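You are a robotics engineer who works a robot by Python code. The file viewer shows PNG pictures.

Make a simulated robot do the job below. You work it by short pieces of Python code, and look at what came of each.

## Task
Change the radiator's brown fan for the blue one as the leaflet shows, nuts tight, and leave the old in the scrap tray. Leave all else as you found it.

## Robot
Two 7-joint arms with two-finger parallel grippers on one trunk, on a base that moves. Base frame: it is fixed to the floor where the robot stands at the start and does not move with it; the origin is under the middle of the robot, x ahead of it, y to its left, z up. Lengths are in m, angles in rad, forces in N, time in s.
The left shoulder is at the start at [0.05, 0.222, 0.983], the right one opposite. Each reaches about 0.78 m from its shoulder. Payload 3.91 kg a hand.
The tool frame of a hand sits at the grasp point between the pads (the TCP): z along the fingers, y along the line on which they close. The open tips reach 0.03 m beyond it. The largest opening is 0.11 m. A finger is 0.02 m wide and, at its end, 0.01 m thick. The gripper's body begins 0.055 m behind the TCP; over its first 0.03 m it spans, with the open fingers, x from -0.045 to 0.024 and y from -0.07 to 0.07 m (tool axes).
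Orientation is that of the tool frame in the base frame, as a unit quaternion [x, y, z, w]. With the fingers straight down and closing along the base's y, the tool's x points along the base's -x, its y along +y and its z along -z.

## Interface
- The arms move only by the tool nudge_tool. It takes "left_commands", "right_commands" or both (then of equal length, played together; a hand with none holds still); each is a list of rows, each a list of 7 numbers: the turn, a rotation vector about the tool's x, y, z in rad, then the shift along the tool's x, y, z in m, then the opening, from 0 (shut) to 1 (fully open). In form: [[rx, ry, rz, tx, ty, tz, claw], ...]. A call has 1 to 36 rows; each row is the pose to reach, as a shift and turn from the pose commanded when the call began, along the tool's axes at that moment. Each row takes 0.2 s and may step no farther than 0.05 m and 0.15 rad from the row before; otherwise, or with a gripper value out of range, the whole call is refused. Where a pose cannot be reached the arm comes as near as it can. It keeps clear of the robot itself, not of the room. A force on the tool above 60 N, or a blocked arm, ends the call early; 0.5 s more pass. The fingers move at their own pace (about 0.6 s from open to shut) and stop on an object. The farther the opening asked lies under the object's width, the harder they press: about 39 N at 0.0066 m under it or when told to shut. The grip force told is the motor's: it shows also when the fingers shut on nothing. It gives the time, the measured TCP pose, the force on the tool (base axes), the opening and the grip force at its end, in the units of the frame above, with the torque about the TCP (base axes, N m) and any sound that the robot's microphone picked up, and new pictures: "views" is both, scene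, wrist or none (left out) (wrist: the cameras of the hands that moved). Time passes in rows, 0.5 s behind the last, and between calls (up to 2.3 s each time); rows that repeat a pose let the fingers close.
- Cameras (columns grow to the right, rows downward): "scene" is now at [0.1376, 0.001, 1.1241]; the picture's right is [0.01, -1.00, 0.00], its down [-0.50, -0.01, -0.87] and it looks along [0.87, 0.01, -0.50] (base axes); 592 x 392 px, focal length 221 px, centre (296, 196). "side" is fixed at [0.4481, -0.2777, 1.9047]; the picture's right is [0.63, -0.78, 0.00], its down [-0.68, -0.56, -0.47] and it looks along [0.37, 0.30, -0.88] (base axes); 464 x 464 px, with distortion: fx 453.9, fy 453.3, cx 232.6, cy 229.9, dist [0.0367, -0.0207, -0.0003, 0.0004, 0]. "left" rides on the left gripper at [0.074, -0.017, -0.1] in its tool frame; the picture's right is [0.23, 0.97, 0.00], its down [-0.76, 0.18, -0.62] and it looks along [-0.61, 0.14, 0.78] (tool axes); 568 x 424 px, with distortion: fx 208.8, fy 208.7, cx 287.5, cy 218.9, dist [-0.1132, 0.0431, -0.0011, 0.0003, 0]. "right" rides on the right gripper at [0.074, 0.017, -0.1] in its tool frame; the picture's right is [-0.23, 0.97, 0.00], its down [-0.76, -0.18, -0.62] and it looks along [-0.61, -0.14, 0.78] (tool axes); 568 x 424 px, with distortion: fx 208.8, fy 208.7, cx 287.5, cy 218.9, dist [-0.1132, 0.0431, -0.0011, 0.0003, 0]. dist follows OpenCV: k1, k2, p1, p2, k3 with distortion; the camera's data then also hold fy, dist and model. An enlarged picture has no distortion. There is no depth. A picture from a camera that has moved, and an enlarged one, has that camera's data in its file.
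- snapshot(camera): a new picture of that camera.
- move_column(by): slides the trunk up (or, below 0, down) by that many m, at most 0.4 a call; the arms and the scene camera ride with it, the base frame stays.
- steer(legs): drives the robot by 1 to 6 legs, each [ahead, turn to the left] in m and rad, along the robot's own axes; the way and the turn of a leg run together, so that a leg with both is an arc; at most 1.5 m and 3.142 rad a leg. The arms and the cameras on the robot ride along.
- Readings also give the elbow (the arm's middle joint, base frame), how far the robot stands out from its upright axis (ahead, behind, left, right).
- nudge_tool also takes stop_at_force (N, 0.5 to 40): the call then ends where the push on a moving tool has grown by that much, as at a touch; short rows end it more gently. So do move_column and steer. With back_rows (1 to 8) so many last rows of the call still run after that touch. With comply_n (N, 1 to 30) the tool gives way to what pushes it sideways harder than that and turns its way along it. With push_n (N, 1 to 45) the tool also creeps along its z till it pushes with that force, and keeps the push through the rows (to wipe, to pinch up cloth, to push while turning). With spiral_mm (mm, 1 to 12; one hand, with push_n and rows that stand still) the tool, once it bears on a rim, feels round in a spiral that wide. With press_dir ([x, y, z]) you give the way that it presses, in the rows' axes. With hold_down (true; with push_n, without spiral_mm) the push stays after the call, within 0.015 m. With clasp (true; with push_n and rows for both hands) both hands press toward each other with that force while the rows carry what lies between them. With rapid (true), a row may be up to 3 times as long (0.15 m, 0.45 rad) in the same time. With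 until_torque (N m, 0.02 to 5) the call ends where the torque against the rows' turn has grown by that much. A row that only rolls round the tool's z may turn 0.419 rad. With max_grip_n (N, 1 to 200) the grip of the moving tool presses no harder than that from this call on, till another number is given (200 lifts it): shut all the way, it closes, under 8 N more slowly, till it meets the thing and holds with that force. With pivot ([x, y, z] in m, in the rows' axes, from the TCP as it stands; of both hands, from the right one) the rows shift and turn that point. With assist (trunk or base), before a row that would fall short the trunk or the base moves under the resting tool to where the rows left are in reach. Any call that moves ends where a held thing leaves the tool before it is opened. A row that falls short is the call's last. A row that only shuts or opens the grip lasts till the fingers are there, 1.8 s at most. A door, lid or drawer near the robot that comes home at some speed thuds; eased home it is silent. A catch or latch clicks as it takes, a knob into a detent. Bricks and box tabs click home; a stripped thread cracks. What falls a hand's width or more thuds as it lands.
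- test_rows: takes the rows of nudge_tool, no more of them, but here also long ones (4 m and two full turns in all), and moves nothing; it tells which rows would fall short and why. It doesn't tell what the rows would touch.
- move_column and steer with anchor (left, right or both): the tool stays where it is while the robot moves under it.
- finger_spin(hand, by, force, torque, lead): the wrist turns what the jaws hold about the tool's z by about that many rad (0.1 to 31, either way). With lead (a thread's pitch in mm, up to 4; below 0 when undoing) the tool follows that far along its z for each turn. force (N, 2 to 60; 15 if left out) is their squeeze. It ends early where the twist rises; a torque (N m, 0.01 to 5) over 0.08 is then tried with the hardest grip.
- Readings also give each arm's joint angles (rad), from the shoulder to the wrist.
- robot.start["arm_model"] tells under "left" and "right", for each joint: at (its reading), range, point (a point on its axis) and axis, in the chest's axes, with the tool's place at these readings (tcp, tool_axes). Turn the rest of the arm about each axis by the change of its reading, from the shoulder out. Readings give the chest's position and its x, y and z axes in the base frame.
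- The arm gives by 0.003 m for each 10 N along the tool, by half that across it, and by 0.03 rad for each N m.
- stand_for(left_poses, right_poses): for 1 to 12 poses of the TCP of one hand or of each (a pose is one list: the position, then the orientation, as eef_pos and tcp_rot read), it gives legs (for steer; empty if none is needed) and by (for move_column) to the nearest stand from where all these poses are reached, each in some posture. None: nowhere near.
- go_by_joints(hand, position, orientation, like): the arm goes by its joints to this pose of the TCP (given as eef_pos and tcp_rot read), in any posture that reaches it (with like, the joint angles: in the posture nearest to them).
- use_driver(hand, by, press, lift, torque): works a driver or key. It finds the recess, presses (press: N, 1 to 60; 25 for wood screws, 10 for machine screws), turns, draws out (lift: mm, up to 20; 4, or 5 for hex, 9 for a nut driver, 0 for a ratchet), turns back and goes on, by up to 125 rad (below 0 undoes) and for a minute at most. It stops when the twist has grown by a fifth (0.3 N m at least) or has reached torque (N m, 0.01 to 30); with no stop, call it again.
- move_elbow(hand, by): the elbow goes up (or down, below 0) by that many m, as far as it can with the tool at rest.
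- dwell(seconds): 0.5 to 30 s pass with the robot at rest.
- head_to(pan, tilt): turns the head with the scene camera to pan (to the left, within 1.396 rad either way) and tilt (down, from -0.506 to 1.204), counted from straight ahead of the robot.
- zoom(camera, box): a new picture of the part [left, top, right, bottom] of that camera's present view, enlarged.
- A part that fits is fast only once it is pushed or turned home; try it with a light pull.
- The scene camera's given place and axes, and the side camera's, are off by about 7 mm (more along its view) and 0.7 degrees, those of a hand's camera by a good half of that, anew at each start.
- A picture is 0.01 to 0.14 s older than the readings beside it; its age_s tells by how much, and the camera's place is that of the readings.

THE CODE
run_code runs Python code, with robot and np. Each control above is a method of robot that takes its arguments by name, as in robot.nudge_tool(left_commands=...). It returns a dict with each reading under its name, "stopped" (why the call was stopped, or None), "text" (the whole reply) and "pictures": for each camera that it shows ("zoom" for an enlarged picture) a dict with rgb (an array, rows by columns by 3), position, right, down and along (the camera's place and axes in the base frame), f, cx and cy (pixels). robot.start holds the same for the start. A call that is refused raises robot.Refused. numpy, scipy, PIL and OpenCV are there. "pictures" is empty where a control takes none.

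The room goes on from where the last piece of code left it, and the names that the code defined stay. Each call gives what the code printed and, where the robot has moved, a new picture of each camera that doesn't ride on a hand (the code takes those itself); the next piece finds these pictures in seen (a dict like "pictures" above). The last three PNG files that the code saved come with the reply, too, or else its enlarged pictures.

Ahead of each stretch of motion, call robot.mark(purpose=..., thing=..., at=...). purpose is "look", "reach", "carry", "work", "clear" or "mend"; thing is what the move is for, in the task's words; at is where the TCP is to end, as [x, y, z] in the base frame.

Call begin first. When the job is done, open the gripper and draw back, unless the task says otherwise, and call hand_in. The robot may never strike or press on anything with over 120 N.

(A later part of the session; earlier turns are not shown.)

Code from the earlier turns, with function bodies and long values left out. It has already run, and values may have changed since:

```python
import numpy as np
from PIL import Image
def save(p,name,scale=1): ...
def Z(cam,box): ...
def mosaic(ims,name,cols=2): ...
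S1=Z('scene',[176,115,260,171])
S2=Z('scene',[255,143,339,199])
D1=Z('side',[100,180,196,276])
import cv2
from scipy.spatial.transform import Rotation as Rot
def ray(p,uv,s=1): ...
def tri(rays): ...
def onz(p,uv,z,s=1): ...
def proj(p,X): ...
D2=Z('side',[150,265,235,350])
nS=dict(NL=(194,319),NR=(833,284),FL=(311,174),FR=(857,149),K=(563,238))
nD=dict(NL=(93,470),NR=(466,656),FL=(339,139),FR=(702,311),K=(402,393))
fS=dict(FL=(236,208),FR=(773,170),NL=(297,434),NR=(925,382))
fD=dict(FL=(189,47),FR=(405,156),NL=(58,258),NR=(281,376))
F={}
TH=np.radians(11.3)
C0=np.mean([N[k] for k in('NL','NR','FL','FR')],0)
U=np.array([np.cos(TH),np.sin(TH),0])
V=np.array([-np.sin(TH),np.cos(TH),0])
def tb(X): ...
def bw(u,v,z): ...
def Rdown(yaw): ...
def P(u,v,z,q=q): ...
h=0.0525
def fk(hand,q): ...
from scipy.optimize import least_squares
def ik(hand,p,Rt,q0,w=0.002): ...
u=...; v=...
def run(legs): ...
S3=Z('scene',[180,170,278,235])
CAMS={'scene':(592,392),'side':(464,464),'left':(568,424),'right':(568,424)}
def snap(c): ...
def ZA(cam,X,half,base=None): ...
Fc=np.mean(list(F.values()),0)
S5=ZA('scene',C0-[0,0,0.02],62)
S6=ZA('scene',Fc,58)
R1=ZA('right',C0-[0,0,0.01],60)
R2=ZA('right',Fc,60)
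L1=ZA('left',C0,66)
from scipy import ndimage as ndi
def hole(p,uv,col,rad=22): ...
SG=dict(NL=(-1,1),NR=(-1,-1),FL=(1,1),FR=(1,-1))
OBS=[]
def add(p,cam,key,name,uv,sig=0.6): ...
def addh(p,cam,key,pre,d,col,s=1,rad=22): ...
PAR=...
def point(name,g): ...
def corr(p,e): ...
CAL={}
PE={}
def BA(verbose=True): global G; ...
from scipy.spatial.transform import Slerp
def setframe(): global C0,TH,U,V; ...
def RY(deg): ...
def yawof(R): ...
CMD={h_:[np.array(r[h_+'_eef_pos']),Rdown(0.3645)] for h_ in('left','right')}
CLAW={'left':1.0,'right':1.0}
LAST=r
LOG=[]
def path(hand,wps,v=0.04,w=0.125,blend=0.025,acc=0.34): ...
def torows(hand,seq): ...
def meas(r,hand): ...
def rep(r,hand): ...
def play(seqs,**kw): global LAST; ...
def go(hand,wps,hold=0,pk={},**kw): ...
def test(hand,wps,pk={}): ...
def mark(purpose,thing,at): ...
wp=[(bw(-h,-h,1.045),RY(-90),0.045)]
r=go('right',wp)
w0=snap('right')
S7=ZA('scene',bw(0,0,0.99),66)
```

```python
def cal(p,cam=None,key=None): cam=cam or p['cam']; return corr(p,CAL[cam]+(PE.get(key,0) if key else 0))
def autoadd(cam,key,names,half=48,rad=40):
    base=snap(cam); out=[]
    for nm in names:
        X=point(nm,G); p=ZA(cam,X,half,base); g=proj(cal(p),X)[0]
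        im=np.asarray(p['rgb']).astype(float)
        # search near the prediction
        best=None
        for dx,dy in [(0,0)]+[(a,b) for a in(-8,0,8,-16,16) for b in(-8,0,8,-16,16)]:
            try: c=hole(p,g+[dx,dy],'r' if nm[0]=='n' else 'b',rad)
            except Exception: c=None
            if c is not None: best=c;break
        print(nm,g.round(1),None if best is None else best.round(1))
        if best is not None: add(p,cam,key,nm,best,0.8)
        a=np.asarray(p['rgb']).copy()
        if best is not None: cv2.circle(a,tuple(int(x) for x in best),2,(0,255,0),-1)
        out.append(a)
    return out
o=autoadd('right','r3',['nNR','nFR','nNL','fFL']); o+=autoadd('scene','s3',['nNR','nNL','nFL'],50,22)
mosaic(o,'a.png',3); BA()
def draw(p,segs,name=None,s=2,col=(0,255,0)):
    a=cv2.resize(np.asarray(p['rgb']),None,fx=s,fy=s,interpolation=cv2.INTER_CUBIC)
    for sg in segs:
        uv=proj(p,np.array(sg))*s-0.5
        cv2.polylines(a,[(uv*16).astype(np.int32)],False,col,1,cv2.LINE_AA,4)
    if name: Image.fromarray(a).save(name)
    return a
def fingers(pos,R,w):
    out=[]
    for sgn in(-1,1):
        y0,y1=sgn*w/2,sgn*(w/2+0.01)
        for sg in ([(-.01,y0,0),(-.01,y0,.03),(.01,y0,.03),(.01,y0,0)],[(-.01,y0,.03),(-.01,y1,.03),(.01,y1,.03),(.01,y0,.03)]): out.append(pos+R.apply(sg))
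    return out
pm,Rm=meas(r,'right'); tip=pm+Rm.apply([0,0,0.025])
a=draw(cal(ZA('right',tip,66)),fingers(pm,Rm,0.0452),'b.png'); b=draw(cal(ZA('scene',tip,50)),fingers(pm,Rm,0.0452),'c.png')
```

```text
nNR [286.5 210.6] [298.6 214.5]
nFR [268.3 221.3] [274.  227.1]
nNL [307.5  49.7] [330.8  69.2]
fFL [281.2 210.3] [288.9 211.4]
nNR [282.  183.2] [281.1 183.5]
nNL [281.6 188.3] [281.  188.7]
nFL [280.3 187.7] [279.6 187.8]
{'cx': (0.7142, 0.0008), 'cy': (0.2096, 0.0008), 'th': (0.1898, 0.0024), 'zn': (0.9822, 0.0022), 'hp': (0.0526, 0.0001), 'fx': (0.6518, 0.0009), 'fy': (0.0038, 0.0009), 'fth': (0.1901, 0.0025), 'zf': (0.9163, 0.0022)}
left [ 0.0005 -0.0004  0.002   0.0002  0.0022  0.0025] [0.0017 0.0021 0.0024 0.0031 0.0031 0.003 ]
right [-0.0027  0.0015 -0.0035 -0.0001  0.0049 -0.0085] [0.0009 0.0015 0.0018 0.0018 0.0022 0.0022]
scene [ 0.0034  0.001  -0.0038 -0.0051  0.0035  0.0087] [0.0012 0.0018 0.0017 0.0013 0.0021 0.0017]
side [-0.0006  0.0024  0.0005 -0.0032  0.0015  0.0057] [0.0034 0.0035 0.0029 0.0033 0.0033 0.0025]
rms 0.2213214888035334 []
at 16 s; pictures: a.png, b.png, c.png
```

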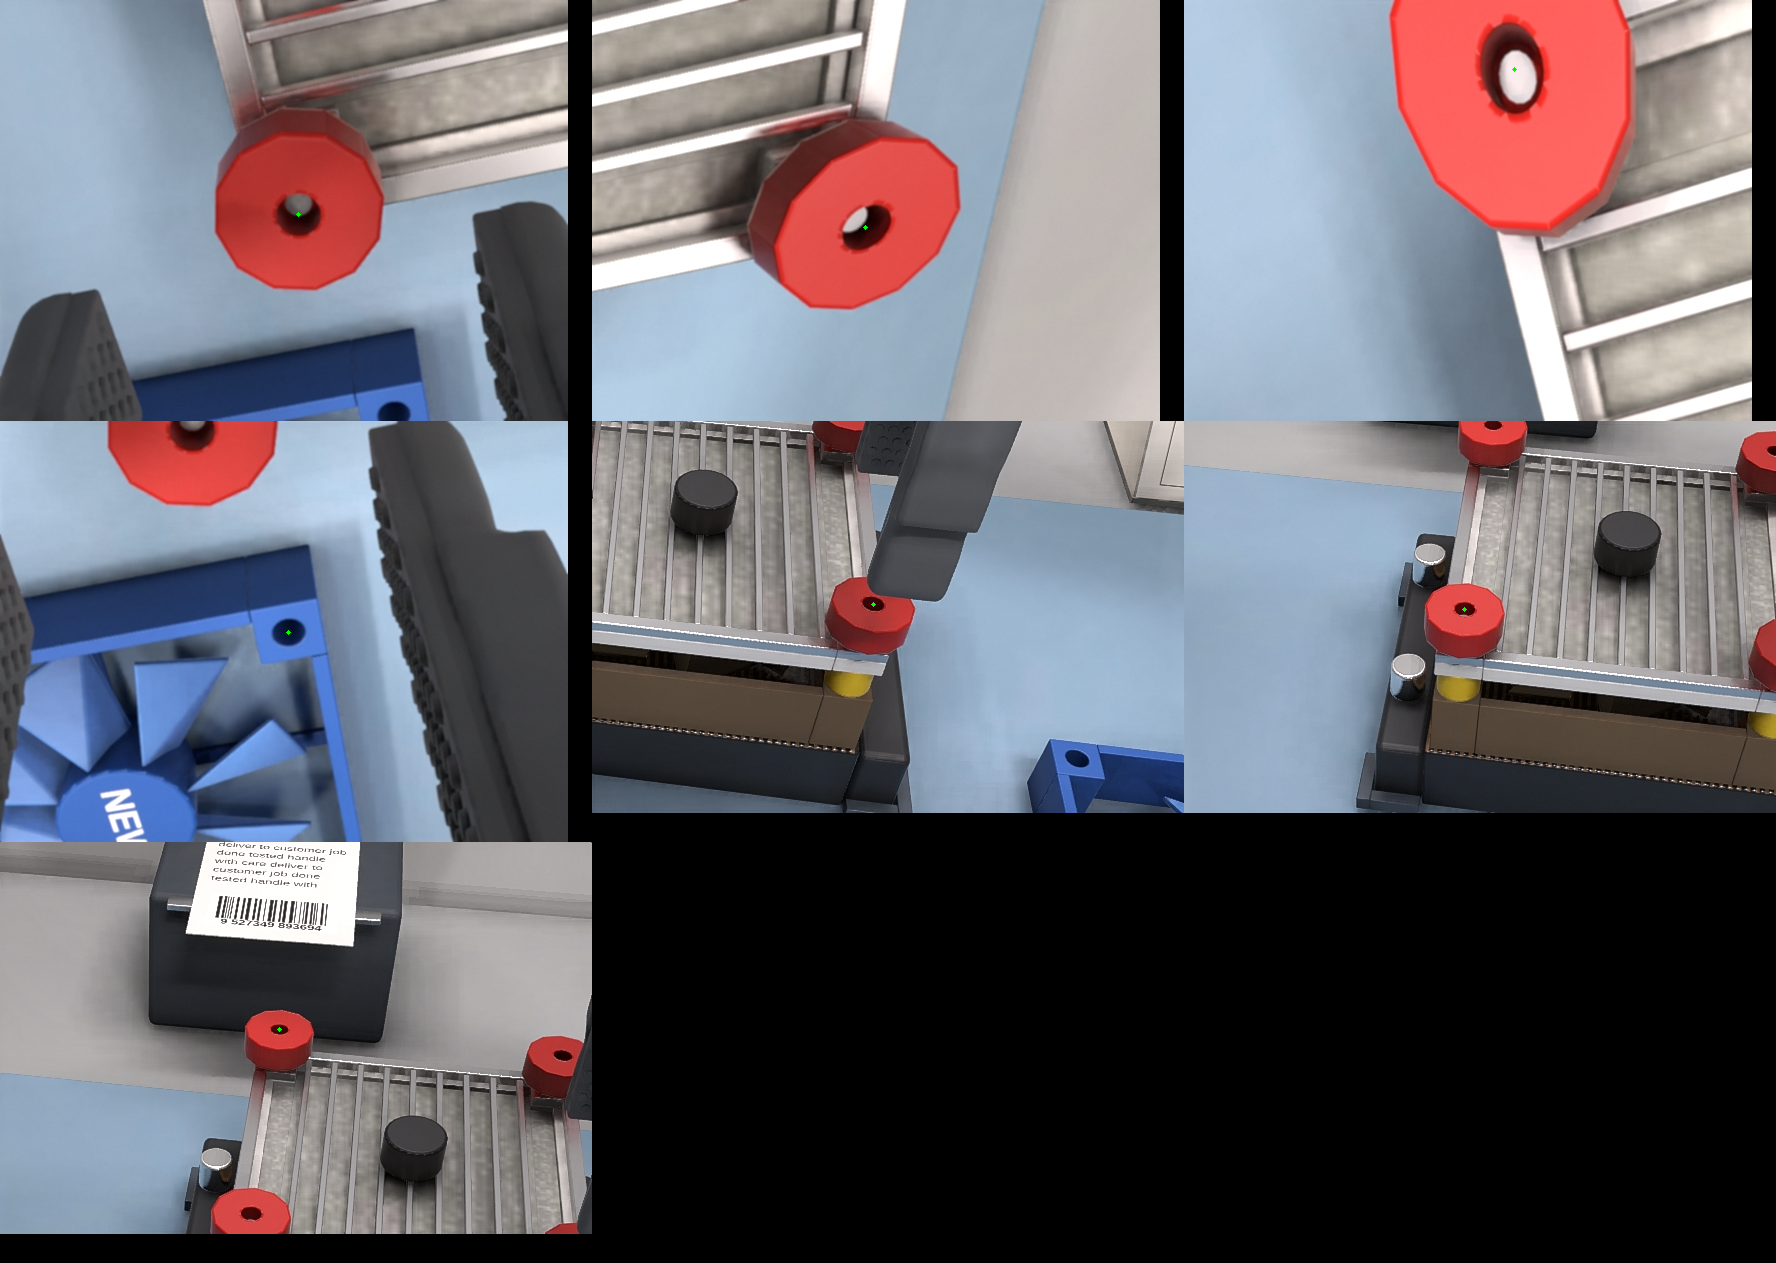

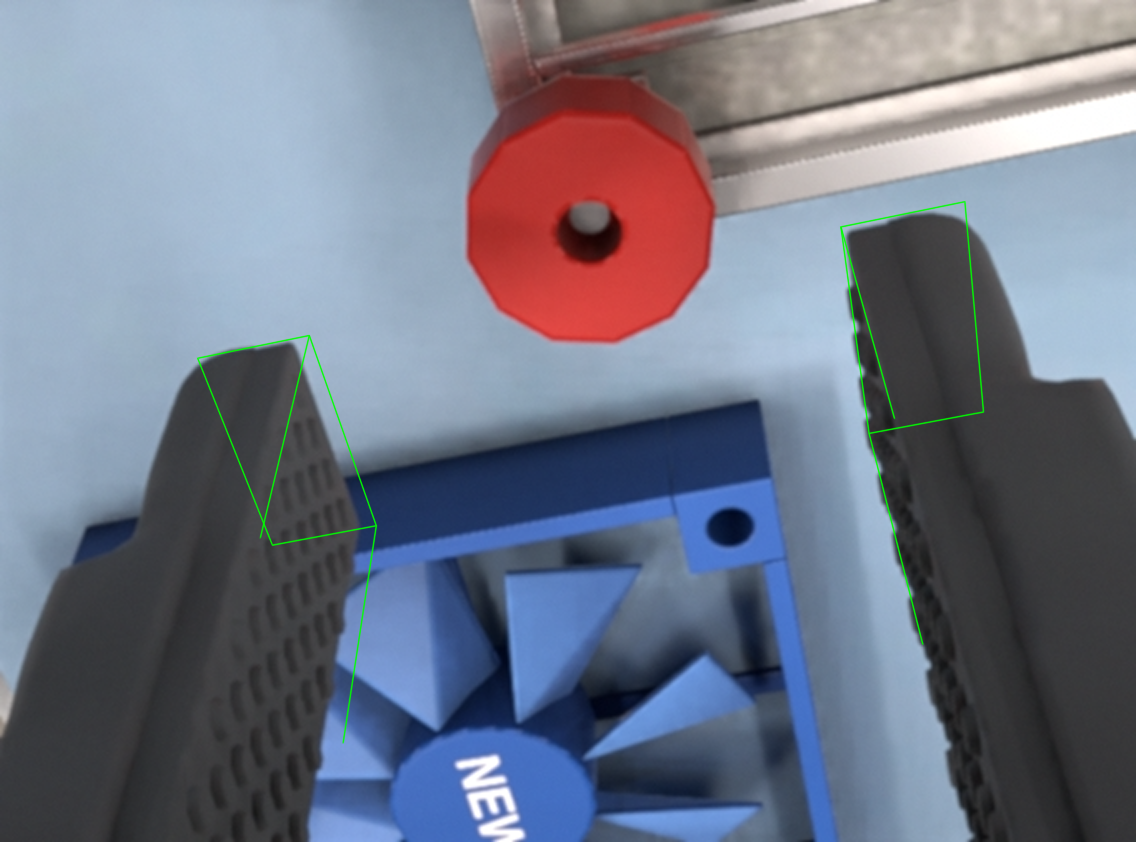

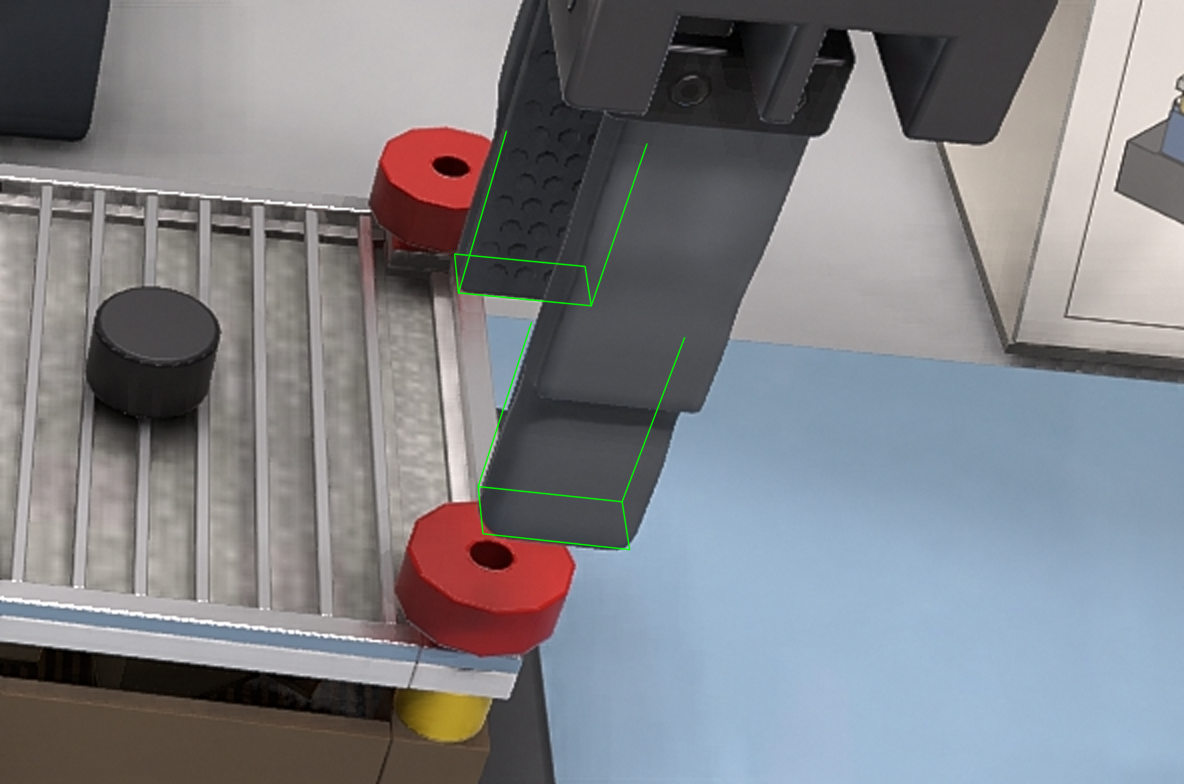

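```python
FIX={}
_point=point
def point(name,g): return FIX[name] if name in FIX else _point(name,g)
pz=ZA('right',tip,66); FIX['t1']=pm+Rm.apply([0.01,-0.0233,0.0297]); FIX['t2']=pm+Rm.apply([0.01,0.0233,0.0297])
print(proj(cal(pz),FIX['t1'])*2,proj(cal(pz),FIX['t2'])*2)
add(pz,'right','tool','t1',(293/2,342/2),2.5); add(pz,'right','tool','t2',(847/2,233/2),2.5)
import inspect
_BA=BA
def BA(verbose=True):
    global G
    cams=sorted({o[1] for o in OBS}); keys=sorted({o[2] for o in OBS if o[1]!='side' and o[2]!='tool'}); names=list(PAR)
    sg=np.r_[[PAR[n][1] for n in names],np.concatenate([[.005,.005,.008,.009,.009,.009] if c in('scene','side') else [.003,.003,.004,.005,.005,.005] for c in cams]),np.tile([.0006]*3+[.0012]*3,len(keys))]
    x0=np.r_[[PAR[n][0] for n in names],np.zeros(6*(len(cams)+len(keys)))]
    def un(x):
        g=dict(zip(names,x)); k=len(names)
        return g,{c:x[k+6*i:k+6*i+6] for i,c in enumerate(cams)},{c:x[k+6*(len(cams)+i):k+6*(len(cams)+i)+6] for i,c in enumerate(keys)}
    def f(x):
        g,ce,pe=un(x); res=[];cache={}
        for p,c,key,name,uv,sig in OBS:
            if id(p) not in cache: cache[id(p)]=corr(p,ce[c]+pe.get(key,0))
            res.append((proj(cache[id(p)],point(name,g))[0]-uv)/sig)
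        return np.r_[np.concatenate(res),(x-x0)/sg]
    s=least_squares(f,x0,x_scale=np.minimum(sg,0.01),loss='soft_l1',f_scale=2.0,max_nfev=15)
    G,ce,pe=un(s.x); CAL.update(ce);PE.update(pe)
    sd_=np.sqrt(np.diag(np.linalg.inv(s.jac.T@s.jac)))
    if verbose:
        print({n:(round(float(G[n]),4),round(float(e),4)) for n,e in zip(names,sd_)})
        for c in cams: print(c,ce[c],sd_[len(names)+6*cams.index(c):][:6])
        rr=s.fun[:2*len(OBS)].reshape(-1,2); print('rms',np.sqrt((rr**2).mean()),[(o[2],o[3],x.round(1)) for o,x in zip(OBS,rr) if abs(x).max()>2.5])
ps=ZA('scene',tip,50); FIX['t3']=pm+Rm.apply([0,-0.0326,0.03]); print(proj(cal(ps),FIX['t3'])*2)
add(ps,'scene','s3','t3',(556/2,541/2),2.5)
BA(); setframe()
def onu(p,uv,u,s=1):
    o,d=ray(p,uv,s); t=(u-(o-C0)@U)/(d@U); return tb(o+t*d)
c1=cal(S1,'scene','s0')
for nm,uv in dict(grilletop=(600,388),filttop=(600,408),filtbot=(600,443),fantop=(600,510),fanbot=(600,649)).items(): print(nm,onu(c1,uv,-0.06,2))
print('nut front top/bot',onu(c1,(840,302),-h-0.0127,2),onu(c1,(845,361),-h-0.0127,2),'collar bottom',onu(c1,(845,377),-h-0.007,2))
print('nut sides',onu(c1,(759,290),-h,2),onu(c1,(912,280),-h,2),'spacer',onu(c1,(817,470),-h,2),onu(c1,(901,465),-h,2))
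print('knob',onu(c1,(499,247),0,2),onu(c1,(624,232),0,2),onu(c1,(563,238),0,2),onu(c1,(565,318),-0.012,2))
c2=cal(S2,'scene','s0'); fb=tb([G['fx'],G['fy'],G['zf']]); print(fb,onu(c2,(620,423),fb[0]-0.06,2),onu(c2,(620,562),fb[0]-0.06,2))
print(tb(meas(LAST,'right')[0]),tb(CMD['right'][0]),PE['r3'])
```

```text
[[301.0295 338.8212]] [[850.0137 226.8412]]
[[556.1338 541.6991]]
{'cx': (0.7145, 0.0006), 'cy': (0.2096, 0.0005), 'th': (0.1889, 0.0022), 'zn': (0.9815, 0.0008), 'hp': (0.0525, 0.0001), 'fx': (0.652, 0.0007), 'fy': (0.0038, 0.0006), 'fth': (0.1929, 0.0023), 'zf': (0.916, 0.0009)}
left [ 0.0011 -0.0007  0.0016  0.0006  0.0026  0.0013] [0.0016 0.002  0.0022 0.0033 0.003  0.003 ]
right [-0.0019  0.0009 -0.0028 -0.0018  0.0014 -0.005 ] [0.0004 0.0005 0.0009 0.002  0.0022 0.0022]
scene [ 0.0037  0.0019 -0.0031 -0.0039  0.0033  0.007 ] [0.001  0.0009 0.0011 0.0013 0.0018 0.0016]
side [-0.0001  0.0011  0.0014 -0.0042  0.0009  0.0037] [0.0035 0.0035 0.0021 0.0033 0.0034 0.0023]
rms 1.4697260967489791 [('r2', 'nNL', array([-0.3, -2.8])), ('r2', 'nFL', array([ 1.3, -2.8])), ('r2', 'fNR', array([-0.8,  4.2])), ('r2', 'fNL', array([-2.6,  0.2])), ('r3', 'nFR', array([ 1.8, -4.9])), ('r3', 'nNL', array([-8.1, -5. ]))]
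grilletop [-0.06   -0.012   0.9681]
filttop [-0.06   -0.0114  0.9647]
filtbot [-0.06   -0.0103  0.9586]
fantop [-0.06   -0.0083  0.9467]
fanbot [-0.06   -0.0038  0.9212]
nut front top/bot [-0.0652 -0.0544  0.982 ] [-0.0652 -0.0539  0.9719] collar bottom [-0.0595 -0.053   0.9675]
nut sides [-0.0525 -0.0401  0.9815] [-0.0525 -0.0661  0.9819] spacer [-0.0525 -0.0453  0.9491] [-0.0525 -0.06    0.9491]
knob [-0.      0.0108  0.9785] [-0.     -0.0118  0.9801] [ 0.     -0.0008  0.9796] [-0.012  -0.0005  0.9679]
[-0.1    -0.1904  0.916 ] [-0.16   -0.1898  0.9167] [-0.16   -0.1898  0.8915]
[-0.0523 -0.0512  1.0453] [-0.053  -0.0512  1.045 ] [-0.     -0.     -0.0001  0.      0.     -0.0001]
at 16 s; pictures: 079_zoom.png, 081_zoom.png
```

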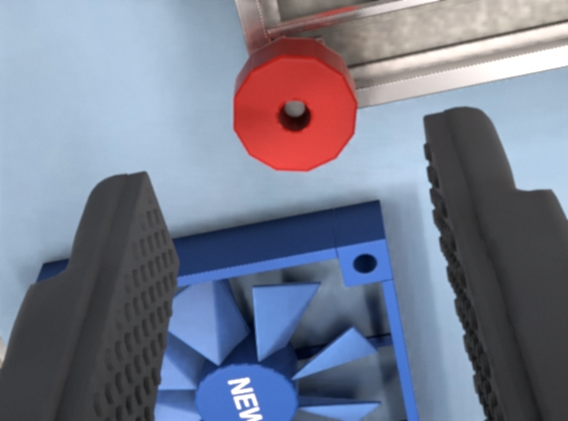

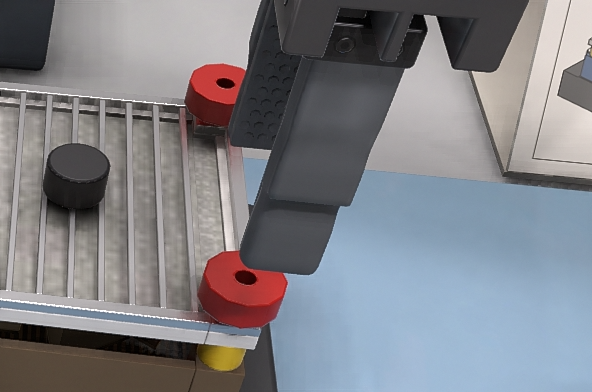

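```python
def BA(verbose=True):
    global G
    cams=sorted({o[1] for o in OBS}); keys=sorted({o[2] for o in OBS if o[1]!='side' and o[2]!='tool'}); names=list(PAR)
    sg=np.r_[[PAR[n][1] for n in names],np.concatenate([[.005,.005,.008,.009,.009,.009] if c in('scene','side') else [.003,.003,.004,.005,.005,.005] for c in cams]),np.tile([.0006]*3+[.0012]*3,len(keys))]
    x0=np.r_[[PAR[n][0] for n in names],np.zeros(6*(len(cams)+len(keys)))]
    x=np.r_[[G.get(n,PAR[n][0]) for n in names],np.concatenate([CAL.get(c,np.zeros(6)) for c in cams]),np.concatenate([PE.get(c,np.zeros(6)) for c in keys])]
    def un(x):
        g=dict(zip(names,x)); k=len(names)
        return g,{c:x[k+6*i:k+6*i+6] for i,c in enumerate(cams)},{c:x[k+6*(len(cams)+i):k+6*(len(cams)+i)+6] for i,c in enumerate(keys)}
    def one(o,g,e): return (proj(corr(o[0],e),point(o[3],g))[0]-o[4])/o[5]
    for it in range(5):
        g,ce,pe=un(x); J=np.zeros((2*len(OBS),len(x))); res=np.zeros((len(OBS),2))
        for i,o in enumerate(OBS):
            e=ce[o[1]]+pe.get(o[2],0); r0=one(o,g,e); res[i]=r0
            for j in range(6):
                d=(one(o,g,e+1e-6*np.eye(6)[j])-r0)/1e-6; J[2*i:2*i+2,len(names)+6*cams.index(o[1])+j]=d
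                if o[2] in keys: J[2*i:2*i+2,len(names)+6*(len(cams)+keys.index(o[2]))+j]=d
            pc=corr(o[0],e);X0=point(o[3],g)
            for j,n in enumerate(names):
                X1=point(o[3],{**g,n:g[n]+1e-6})
                if (X1!=X0).any(): J[2*i:2*i+2,j]=((proj(pc,X1)[0]-o[4])/o[5]-r0)/1e-6
        w=np.repeat(1/np.maximum(1,np.linalg.norm(res,axis=1)/2.5) if it>=2 else np.ones(len(OBS)),2)
        H=J.T@(J*w[:,None])+np.diag(1/sg**2); x=x-np.linalg.solve(H,J.T@(w*res.ravel())+(x-x0)/sg**2)
    G,ce,pe=un(x); CAL.update(ce);PE.update(pe); sd_=np.sqrt(np.diag(np.linalg.inv(H)))
    if verbose:
        print({n:(round(float(G[n]),4),round(float(e),4)) for n,e in zip(names,sd_)})
        for c in cams: print(c,ce[c],sd_[len(names)+6*cams.index(c):][:6])
        print('rms',np.sqrt((res**2).mean()),[(o[2],o[3],x.round(1)) for o,x in zip(OBS,res) if abs(x).max()>2.5])
BA(); setframe()
fb=tb([G['fx'],G['fy'],G['zf']]); print(fb,tb(meas(LAST,'right')[0]),tb(CMD['right'][0]),yawof(CMD['right'][1]),PE['r3'])
```

```text
{'cx': (0.7145, 0.0006), 'cy': (0.2097, 0.0005), 'th': (0.1902, 0.002), 'zn': (0.9815, 0.0008), 'hp': (0.0526, 0.0001), 'fx': (0.6521, 0.0007), 'fy': (0.0039, 0.0006), 'fth': (0.1904, 0.0021), 'zf': (0.9156, 0.0009)}
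left [ 0.0005 -0.0006  0.0024  0.0003  0.0025  0.0024] [0.0016 0.0019 0.0021 0.0031 0.0029 0.0028]
right [-0.0023  0.001  -0.003  -0.0005  0.0048 -0.0089] [0.0004 0.0004 0.0009 0.0017 0.0019 0.0019]
scene [ 0.0036  0.0013 -0.0033 -0.0051  0.0033  0.0084] [0.001  0.0008 0.001  0.0012 0.0018 0.0015]
side [-0.0005  0.0023  0.0009 -0.0032  0.0015  0.0054] [0.0034 0.0034 0.002  0.0032 0.0032 0.0021]
rms 0.23252722180731203 []
[-0.1002 -0.1903  0.9156] [-0.0524 -0.0512  1.0453] [-0.0531 -0.0512  1.045 ] -89.98152818029902 [-0.0002  0.0002 -0.0004  0.0001  0.     -0.0004]
at 16 s; pictures: none, as the robot has not moved
```

```python
ZN=1.0015
r=go('right',[(bw(-h-0.0003,-h,1.025),None,0.038),(bw(-h-0.0003,-h,ZN),None,0.036,0.02)])
Sa=ZA('scene',bw(-h,-h,0.975),50); Ra=ZA('right',bw(-h,-h,0.98),50)
mark('work','near right nut',bw(-h,-h,ZN))
r=robot.finger_spin(hand='right',by=-6.28,force=30,torque=1.0,lead=-1.0); print(r['text']); LAST=r
Sb=ZA('scene',bw(-h,-h,0.975),50); Rb=ZA('right',bw(-h,-h,0.98),50)
rep(r,'right'); mosaic([Sa,Ra,Sb,Rb],'a.png')
```

```text
right t 17.8 uvz [-0.0536 -0.0522  1.0019] yaw -90.0 tilt [-0.003  0.   ] err mm [-0.8  0.3  0.4] F [-0.2 -0.3  0.6] M [-0.01, 0.03, -0.02] w 0.0363 g 0.0 j7 -0.332
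    ["right joints allow a turn about the tool's z of: [3.491, -2.618]"]
t: 49.3
left_eef_pos: [0.4013, 0.502, 1.3372]
left_tcp_rot: [-0.181, 0.983, 0.0, 0.0]
left_force: [0.1, -0.5, 0.5]
left_mean force: [0.06, 0.08, 0.15]
left_moment: [0.01, -0.04, 0.04]
left_gripper_width: 0.1097
left_gripper_force: 0.0
left_joint angles: [-0.028, 2.443, 0.716, 1.536, -0.59, 2.012, -2.583]
left_elbow: [0.1512, 0.541, 1.3911]
right_eef_pos: [0.6717, 0.1481, 1.0024]
right_tcp_rot: [0.643, 0.766, -0.004, -0.003]
right_force: [0.0, 0.3, 0.2]
right_mean force: [-0.09, -0.02, 0.02]
right_moment: [0.0, -0.04, 0.01]
right_gripper_width: 0.039
right_gripper_force: 0.0
right_joint angles: [1.759, 0.714, -1.67, 1.862, -1.417, 1.555, -0.239]
right_elbow: [0.6372, -0.1365, 1.1932]
trunk travel left (down, up): [-0.394, 0.089]
robot x, y, heading: [0.2288, 0.1329, 0.366]
stands out: [0.481, 0.293, 0.478, 0.463]
chest position: [0.2263, 0.1363, 1.1516]
chest axes: [[0.9341, 0.3569, 0.0], [-0.3569, 0.9341, 0.0], [0.0, 0.0, 1.0]]
head pan, tilt: [0.0, 0.799]
stops so far: 1
fingers rolled: -6.283
strokes: 4
right t 49.3 uvz [-0.0537 -0.0524  1.0024] yaw -90.9 tilt [-0.01 -0.  ] err mm [-0.9  0.1  0.9] F [0.1 0.3 0.2] M [0.0, -0.04, 0.01] w 0.039 g 0.0 j7 -0.239
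    ['fingers rolled: -6.283', 'strokes: 4']
at 49 s; pictures: scene, side, a.png
```

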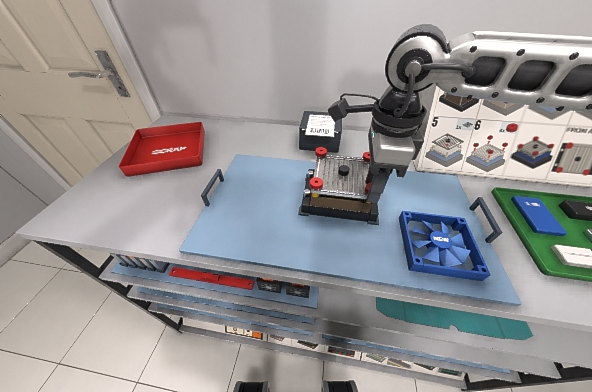

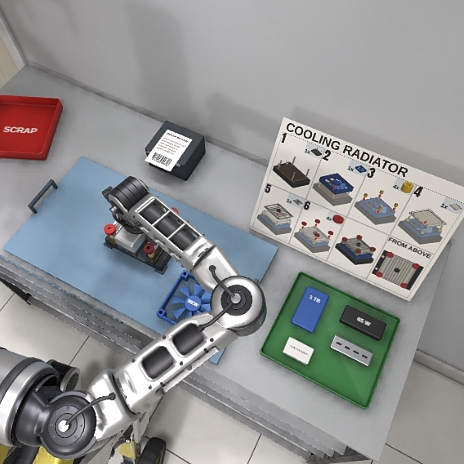

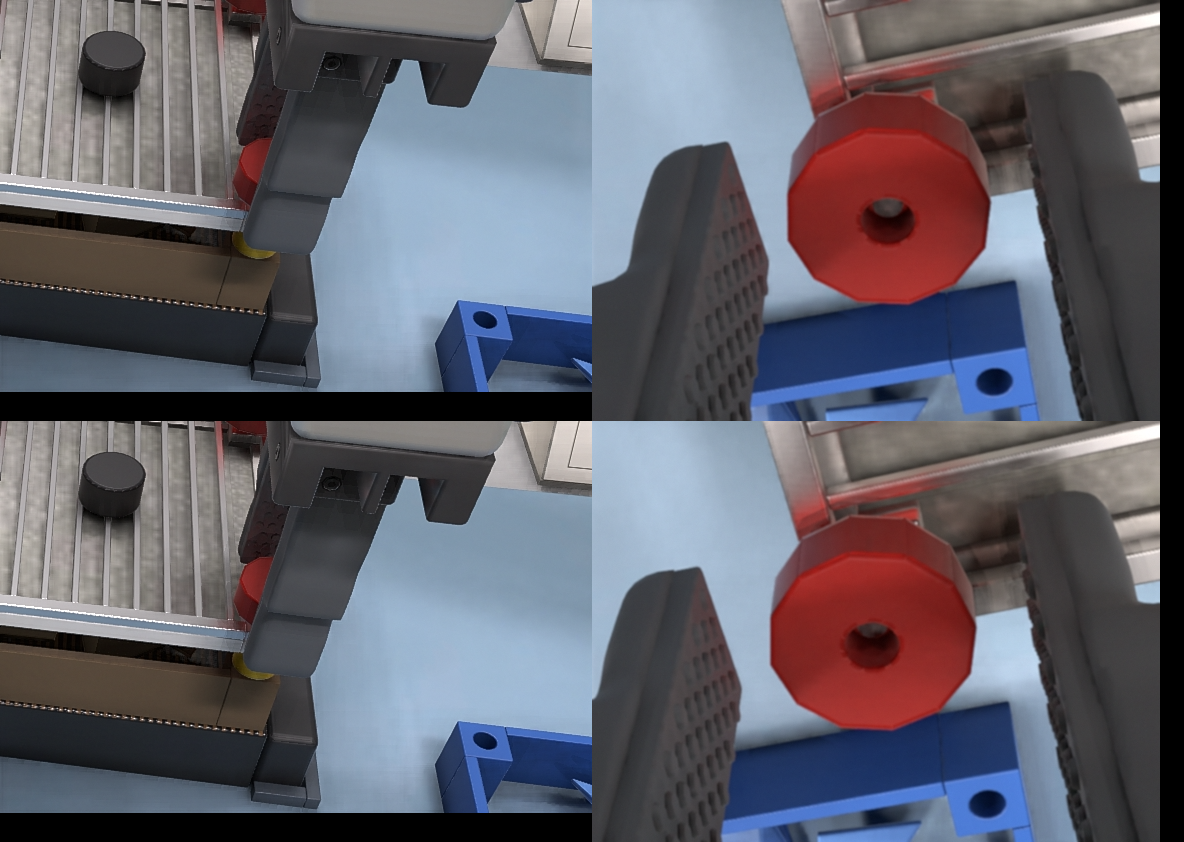

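```python
for p in (Ra,Rb):
    c=cal(p); uv=hole(p,(296,219) if p is Ra else (281,225),'r',45); o,d=ray(c,uv)
    X=point('nNR',G); t=((X-o)[:2]@d[:2])/(d[:2]@d[:2]); print(uv,tb(o+t*d))
def crop(p,b,s): return cv2.resize(np.asarray(p['rgb'])[b[1]:b[3],b[0]:b[2]],None,fx=s,fy=s,interpolation=cv2.INTER_CUBIC)
mosaic([crop(Sa,(210,120,300,230),6),crop(Sb,(210,120,300,230),6)],'a.png')
mosaic([crop(Ra,(180,60,410,320),3),crop(Rb,(165,60,395,320),3)],'b.png')
print(Sa['f'],Sa['cx'],Sa['cy'],Sb['cx'],Sb['cy'],Sa['position'],Sb['position'])
```

```text
[296.0601 220.0218] [-0.053  -0.0525  0.9828]
[280.4619 223.6048] [-0.0542 -0.0522  0.9836]
1307.8 -171.7 213.8 -171.7 213.8 [0.3456 0.1818 1.2676] [0.3456 0.1818 1.2676]
at 49 s; pictures: a.png, b.png
```

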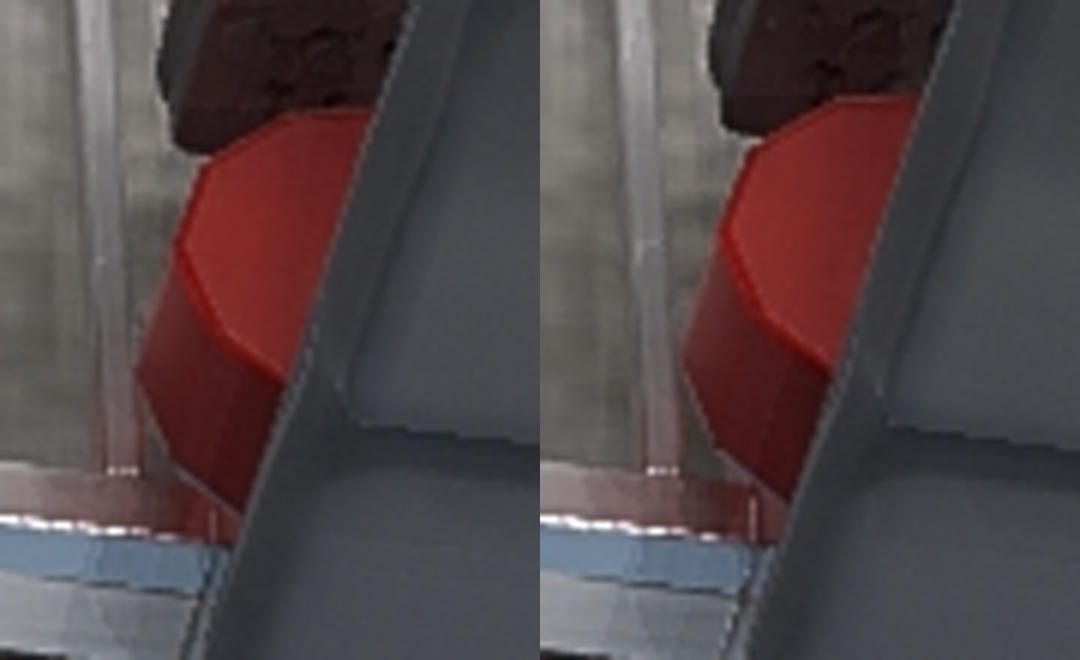

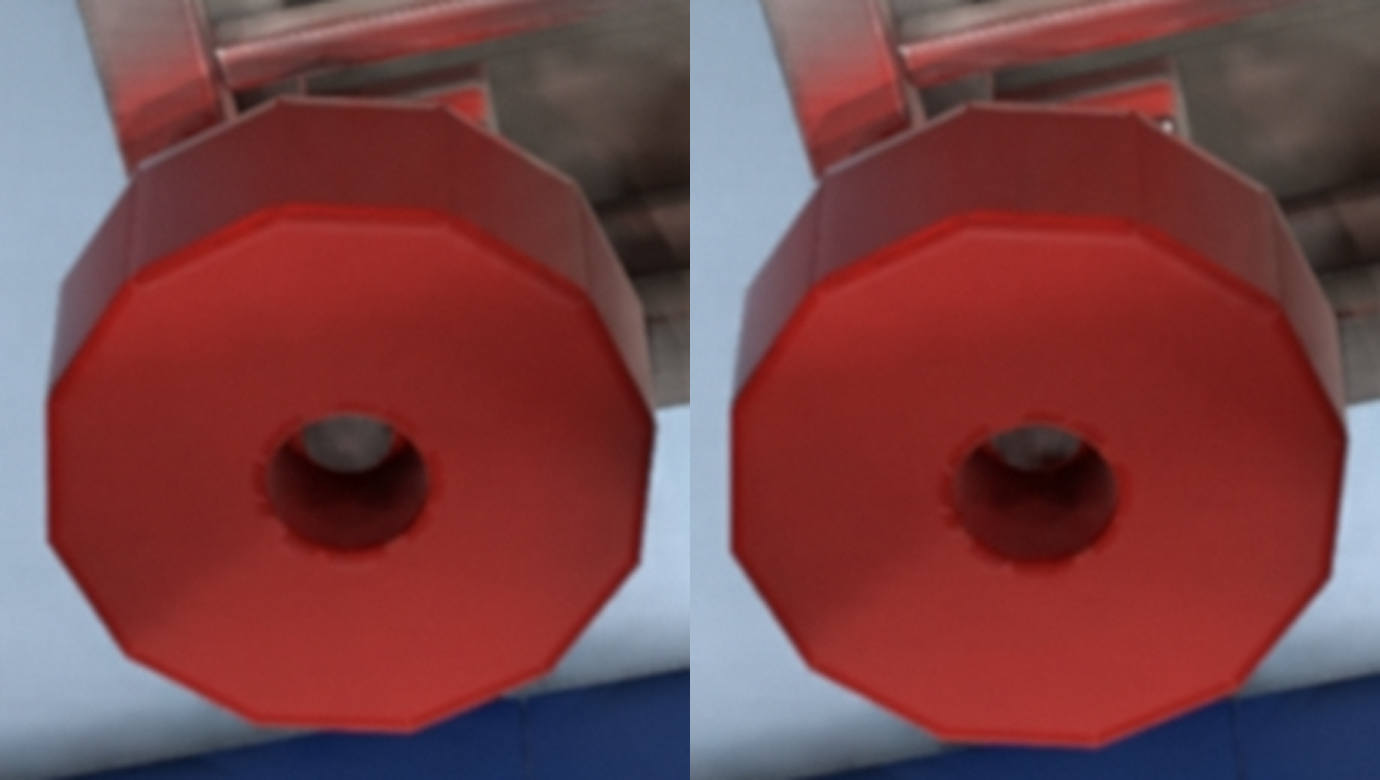

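```python
import time
t0=time.time()
def spin(by,**kw):
    global LAST
    r=robot.finger_spin(hand='right',by=by,**kw); LAST=r; CMD['right']=list(meas(r,'right')); CLAW['right']=r['right_gripper_width']/0.11; rep(r,'right'); return r
r=spin(-31,force=20,lead=-1.0); print(time.time()-t0)
Sc=ZA('scene',bw(-h,-h,0.975),50); Rc=ZA('right',bw(-h,-h,0.985),50); mosaic([Sc,Rc],'a.png')
```

```text
right t 119.6 uvz [-0.0535 -0.0521  1.0054] yaw 40.0 tilt [-0.011 -0.015] err mm [0. 0. 0.] F [-0.5 -0.8 -0.5] M [-0.02, -0.03, -0.01] w 0.039 g 0.0 j7 -2.501
    ['fingers rolled: -17.977', 'strokes: 7']
87.80632972717285
at 120 s; pictures: scene, side, a.png
```

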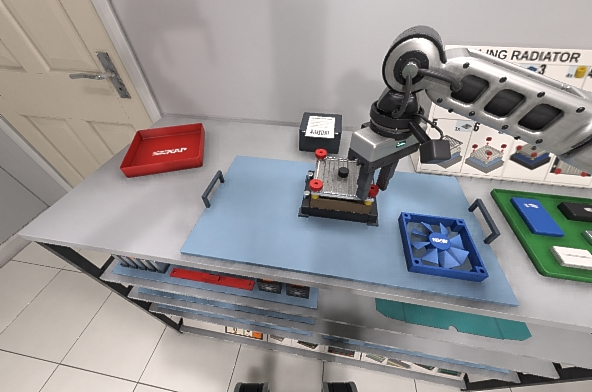

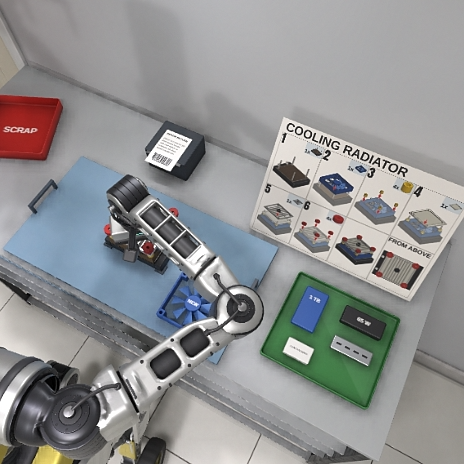

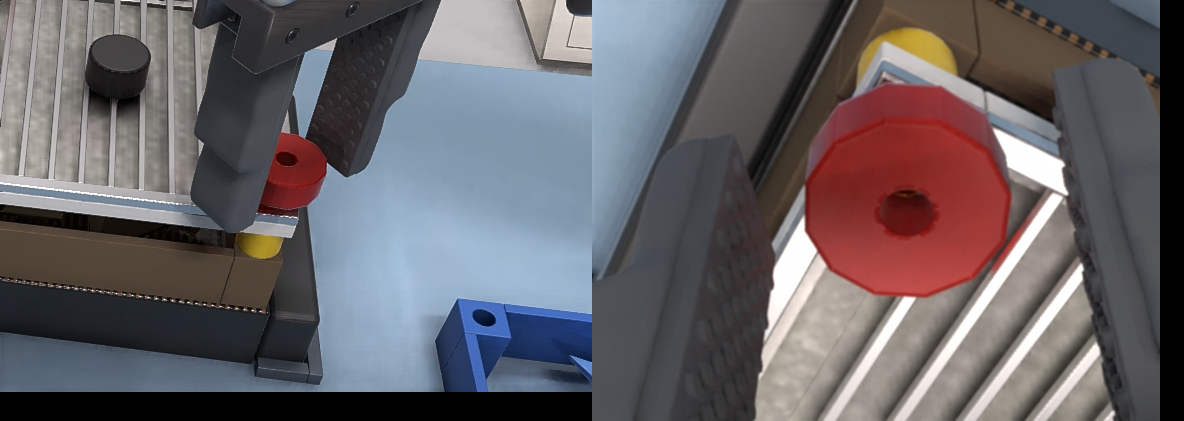

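```python
r=spin(-31,force=20,lead=-1.0); print(r['text'][-400:])
Sc=ZA('scene',bw(-h,-h,0.975),50); Rc=ZA('right',bw(-h,-h,0.985),50); mosaic([Sc,Rc],'a.png')
```

```text
right t 135.3 uvz [-0.0535 -0.0514  1.0108] yaw 39.9 tilt [-0.014 -0.018] err mm [0. 0. 0.] F [-0.6  0.2 -0.7] M [0.02, 0.01, 0.02] w 0.0251 g 16.8 j7 -2.499
    ['fingers rolled: -3.142', 'strokes: 2', 'stopped: it has come off its thread and is still held']
4, -0.1308, 1.1511]
trunk travel left (down, up): [-0.399, 0.084]
robot x, y, heading: [0.2288, 0.1329, 0.366]
stands out: [0.47, 0.293, 0.481, 0.46]
chest position: [0.2271, 0.1364, 1.1596]
chest axes: [[0.9341, 0.3569, 0.0], [-0.3569, 0.9341, 0.0], [0.0, 0.0, 1.0]]
head pan, tilt: [0.0, 0.799]
stops so far: 1
fingers rolled: -3.142
strokes: 2
stopped: it has come off its thread and is still held
at 135 s; pictures: scene, side, a.png
```

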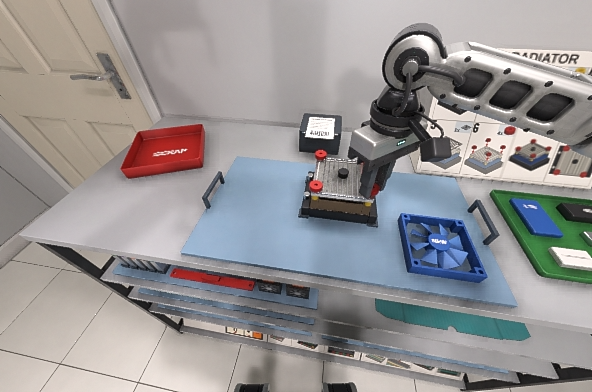

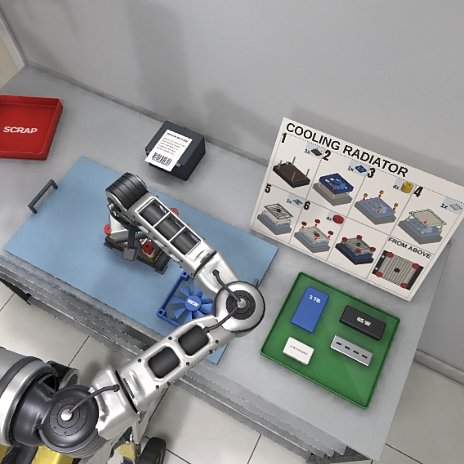

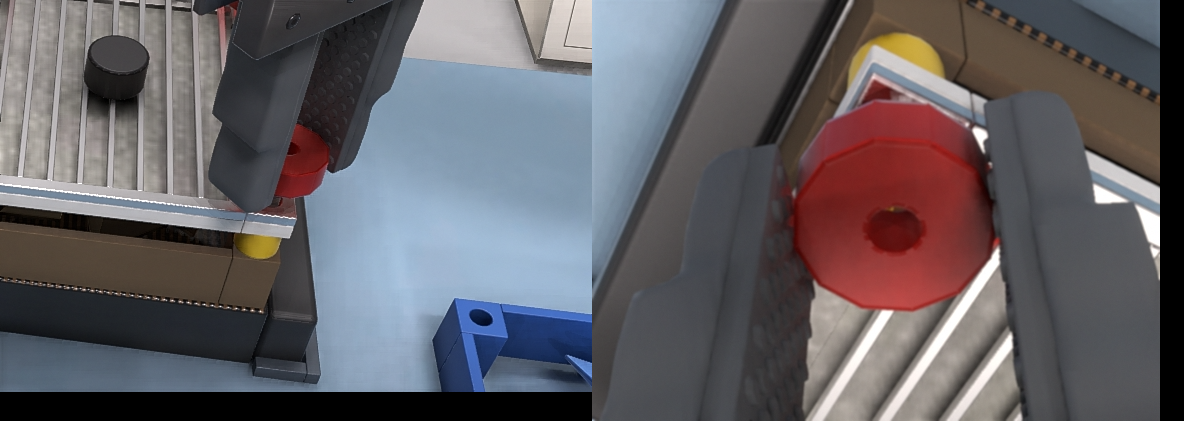

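```python
def intool(p,uv,r,axis,val,hand='right'):
    pm,Rm=meas(r,hand); o,d=ray(cal(p),uv); o=Rm.inv().apply(o-pm); d=Rm.inv().apply(d); return o+d*(val-o[axis])/d[axis]
print(intool(Rc,hole(Rc,(301,229),'r',45),LAST,0,0.0))
NP={'NR':(-0.158,-0.08),'FR':(-0.158,-0.028),'NL':(-0.158,0.024),'FL':(-0.158,0.076)}
ZM=0.8906; ZP=ZM+0.034
p=CMD['right'][0]; u,v=NP['NR']
mark('carry','near right nut',bw(u,v,ZP))
r=go('right',[(p+[0,0,0.010],None,0.0185,0.012),(p+[0,0,0.028],None,None),(bw(u,v,1.0),RY(0),None),(bw(u,v,ZP+0.012),None,None),(bw(u,v,ZP),None,None,0.008)],pk=dict(blend=0.03)) if False else None
CLAW['right']=0.0185/0.11
r=go('right',[(p+[0,0,0.010],None,None,0.012),(p+[0,0,0.03],None,None),(bw(u,v,1.01),RY(0),None),(bw(u,v,ZP+0.012),None,None),(bw(u,v,ZP),None,None,0.008)],pk=dict(blend=0.03))
Sc=ZA('scene',bw(u,v,0.9),50); Rc=ZA('right',bw(u,v,0.9),50); mosaic([Sc,Rc,ZA('scene',bw(-h,-h,0.975),50)],'a.png')
```

```text
Traceback (most recent call last):
  File "code21", line 4, in <module>
    print(intool(Rc,hole(Rc,(301,229),'r',45),LAST,0,0.0))
          ~~~~~~^^^^^^^^^^^^^^^^^^^^^^^^^^^^^^^^^^^^^^^^^
  File "code21", line 3, in intool
    pm,Rm=meas(r,hand); o,d=ray(cal(p),uv); o=Rm.inv().apply(o-pm); d=Rm.inv().apply(d); return o+d*(val-o[axis])/d[axis]
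                            ~~~^^^^^^^^^^^
  File "code4", line 6, in ray
    u,v=uv[0]/s,uv[1]/s
        ~~^^^
TypeError: 'NoneType' object is not subscriptable
at 135 s; pictures: none, as the robot has not moved
```

```python
print(intool(Rc,(302,230),LAST,0,0.0))
NP={'NR':(-0.158,-0.08),'FR':(-0.158,-0.028),'NL':(-0.158,0.024),'FL':(-0.158,0.076)}
ZM=0.8906; ZP=ZM+0.034
p=CMD['right'][0]; u,v=NP['NR']
mark('carry','near right nut',bw(u,v,ZP))
CLAW['right']=0.0205/0.11
r=go('right',[(p+[0,0,0.010],None,None,0.012),(p+[0,0,0.03],None,None),(bw(u,v,1.01),RY(0),None),(bw(u,v,ZP+0.012),None,None),(bw(u,v,ZP),None,None,0.008)],pk=dict(blend=0.03))
Sc=ZA('scene',bw(u,v,0.9),50); Rc=ZA('right',bw(u,v,0.9),50); mosaic([Sc,Rc,ZA('scene',bw(-h,-h,0.975),50)],'a.png')
```

```text
[ 0.     -0.0008  0.019 ]
right t 138.2 uvz [-0.1562 -0.0803  0.9245] yaw 0.1 tilt [-0.    -0.004] err mm [ 1.8 -0.3 -0.1] F [ 0.7 -0.1  0.6] M [0.0, -0.01, 0.01] w 0.0251 g 22.8 j7 -1.541
    ["right joints allow a turn about the tool's z of: [4.538, -1.396]"]
at 138 s; pictures: scene, side, a.png
```

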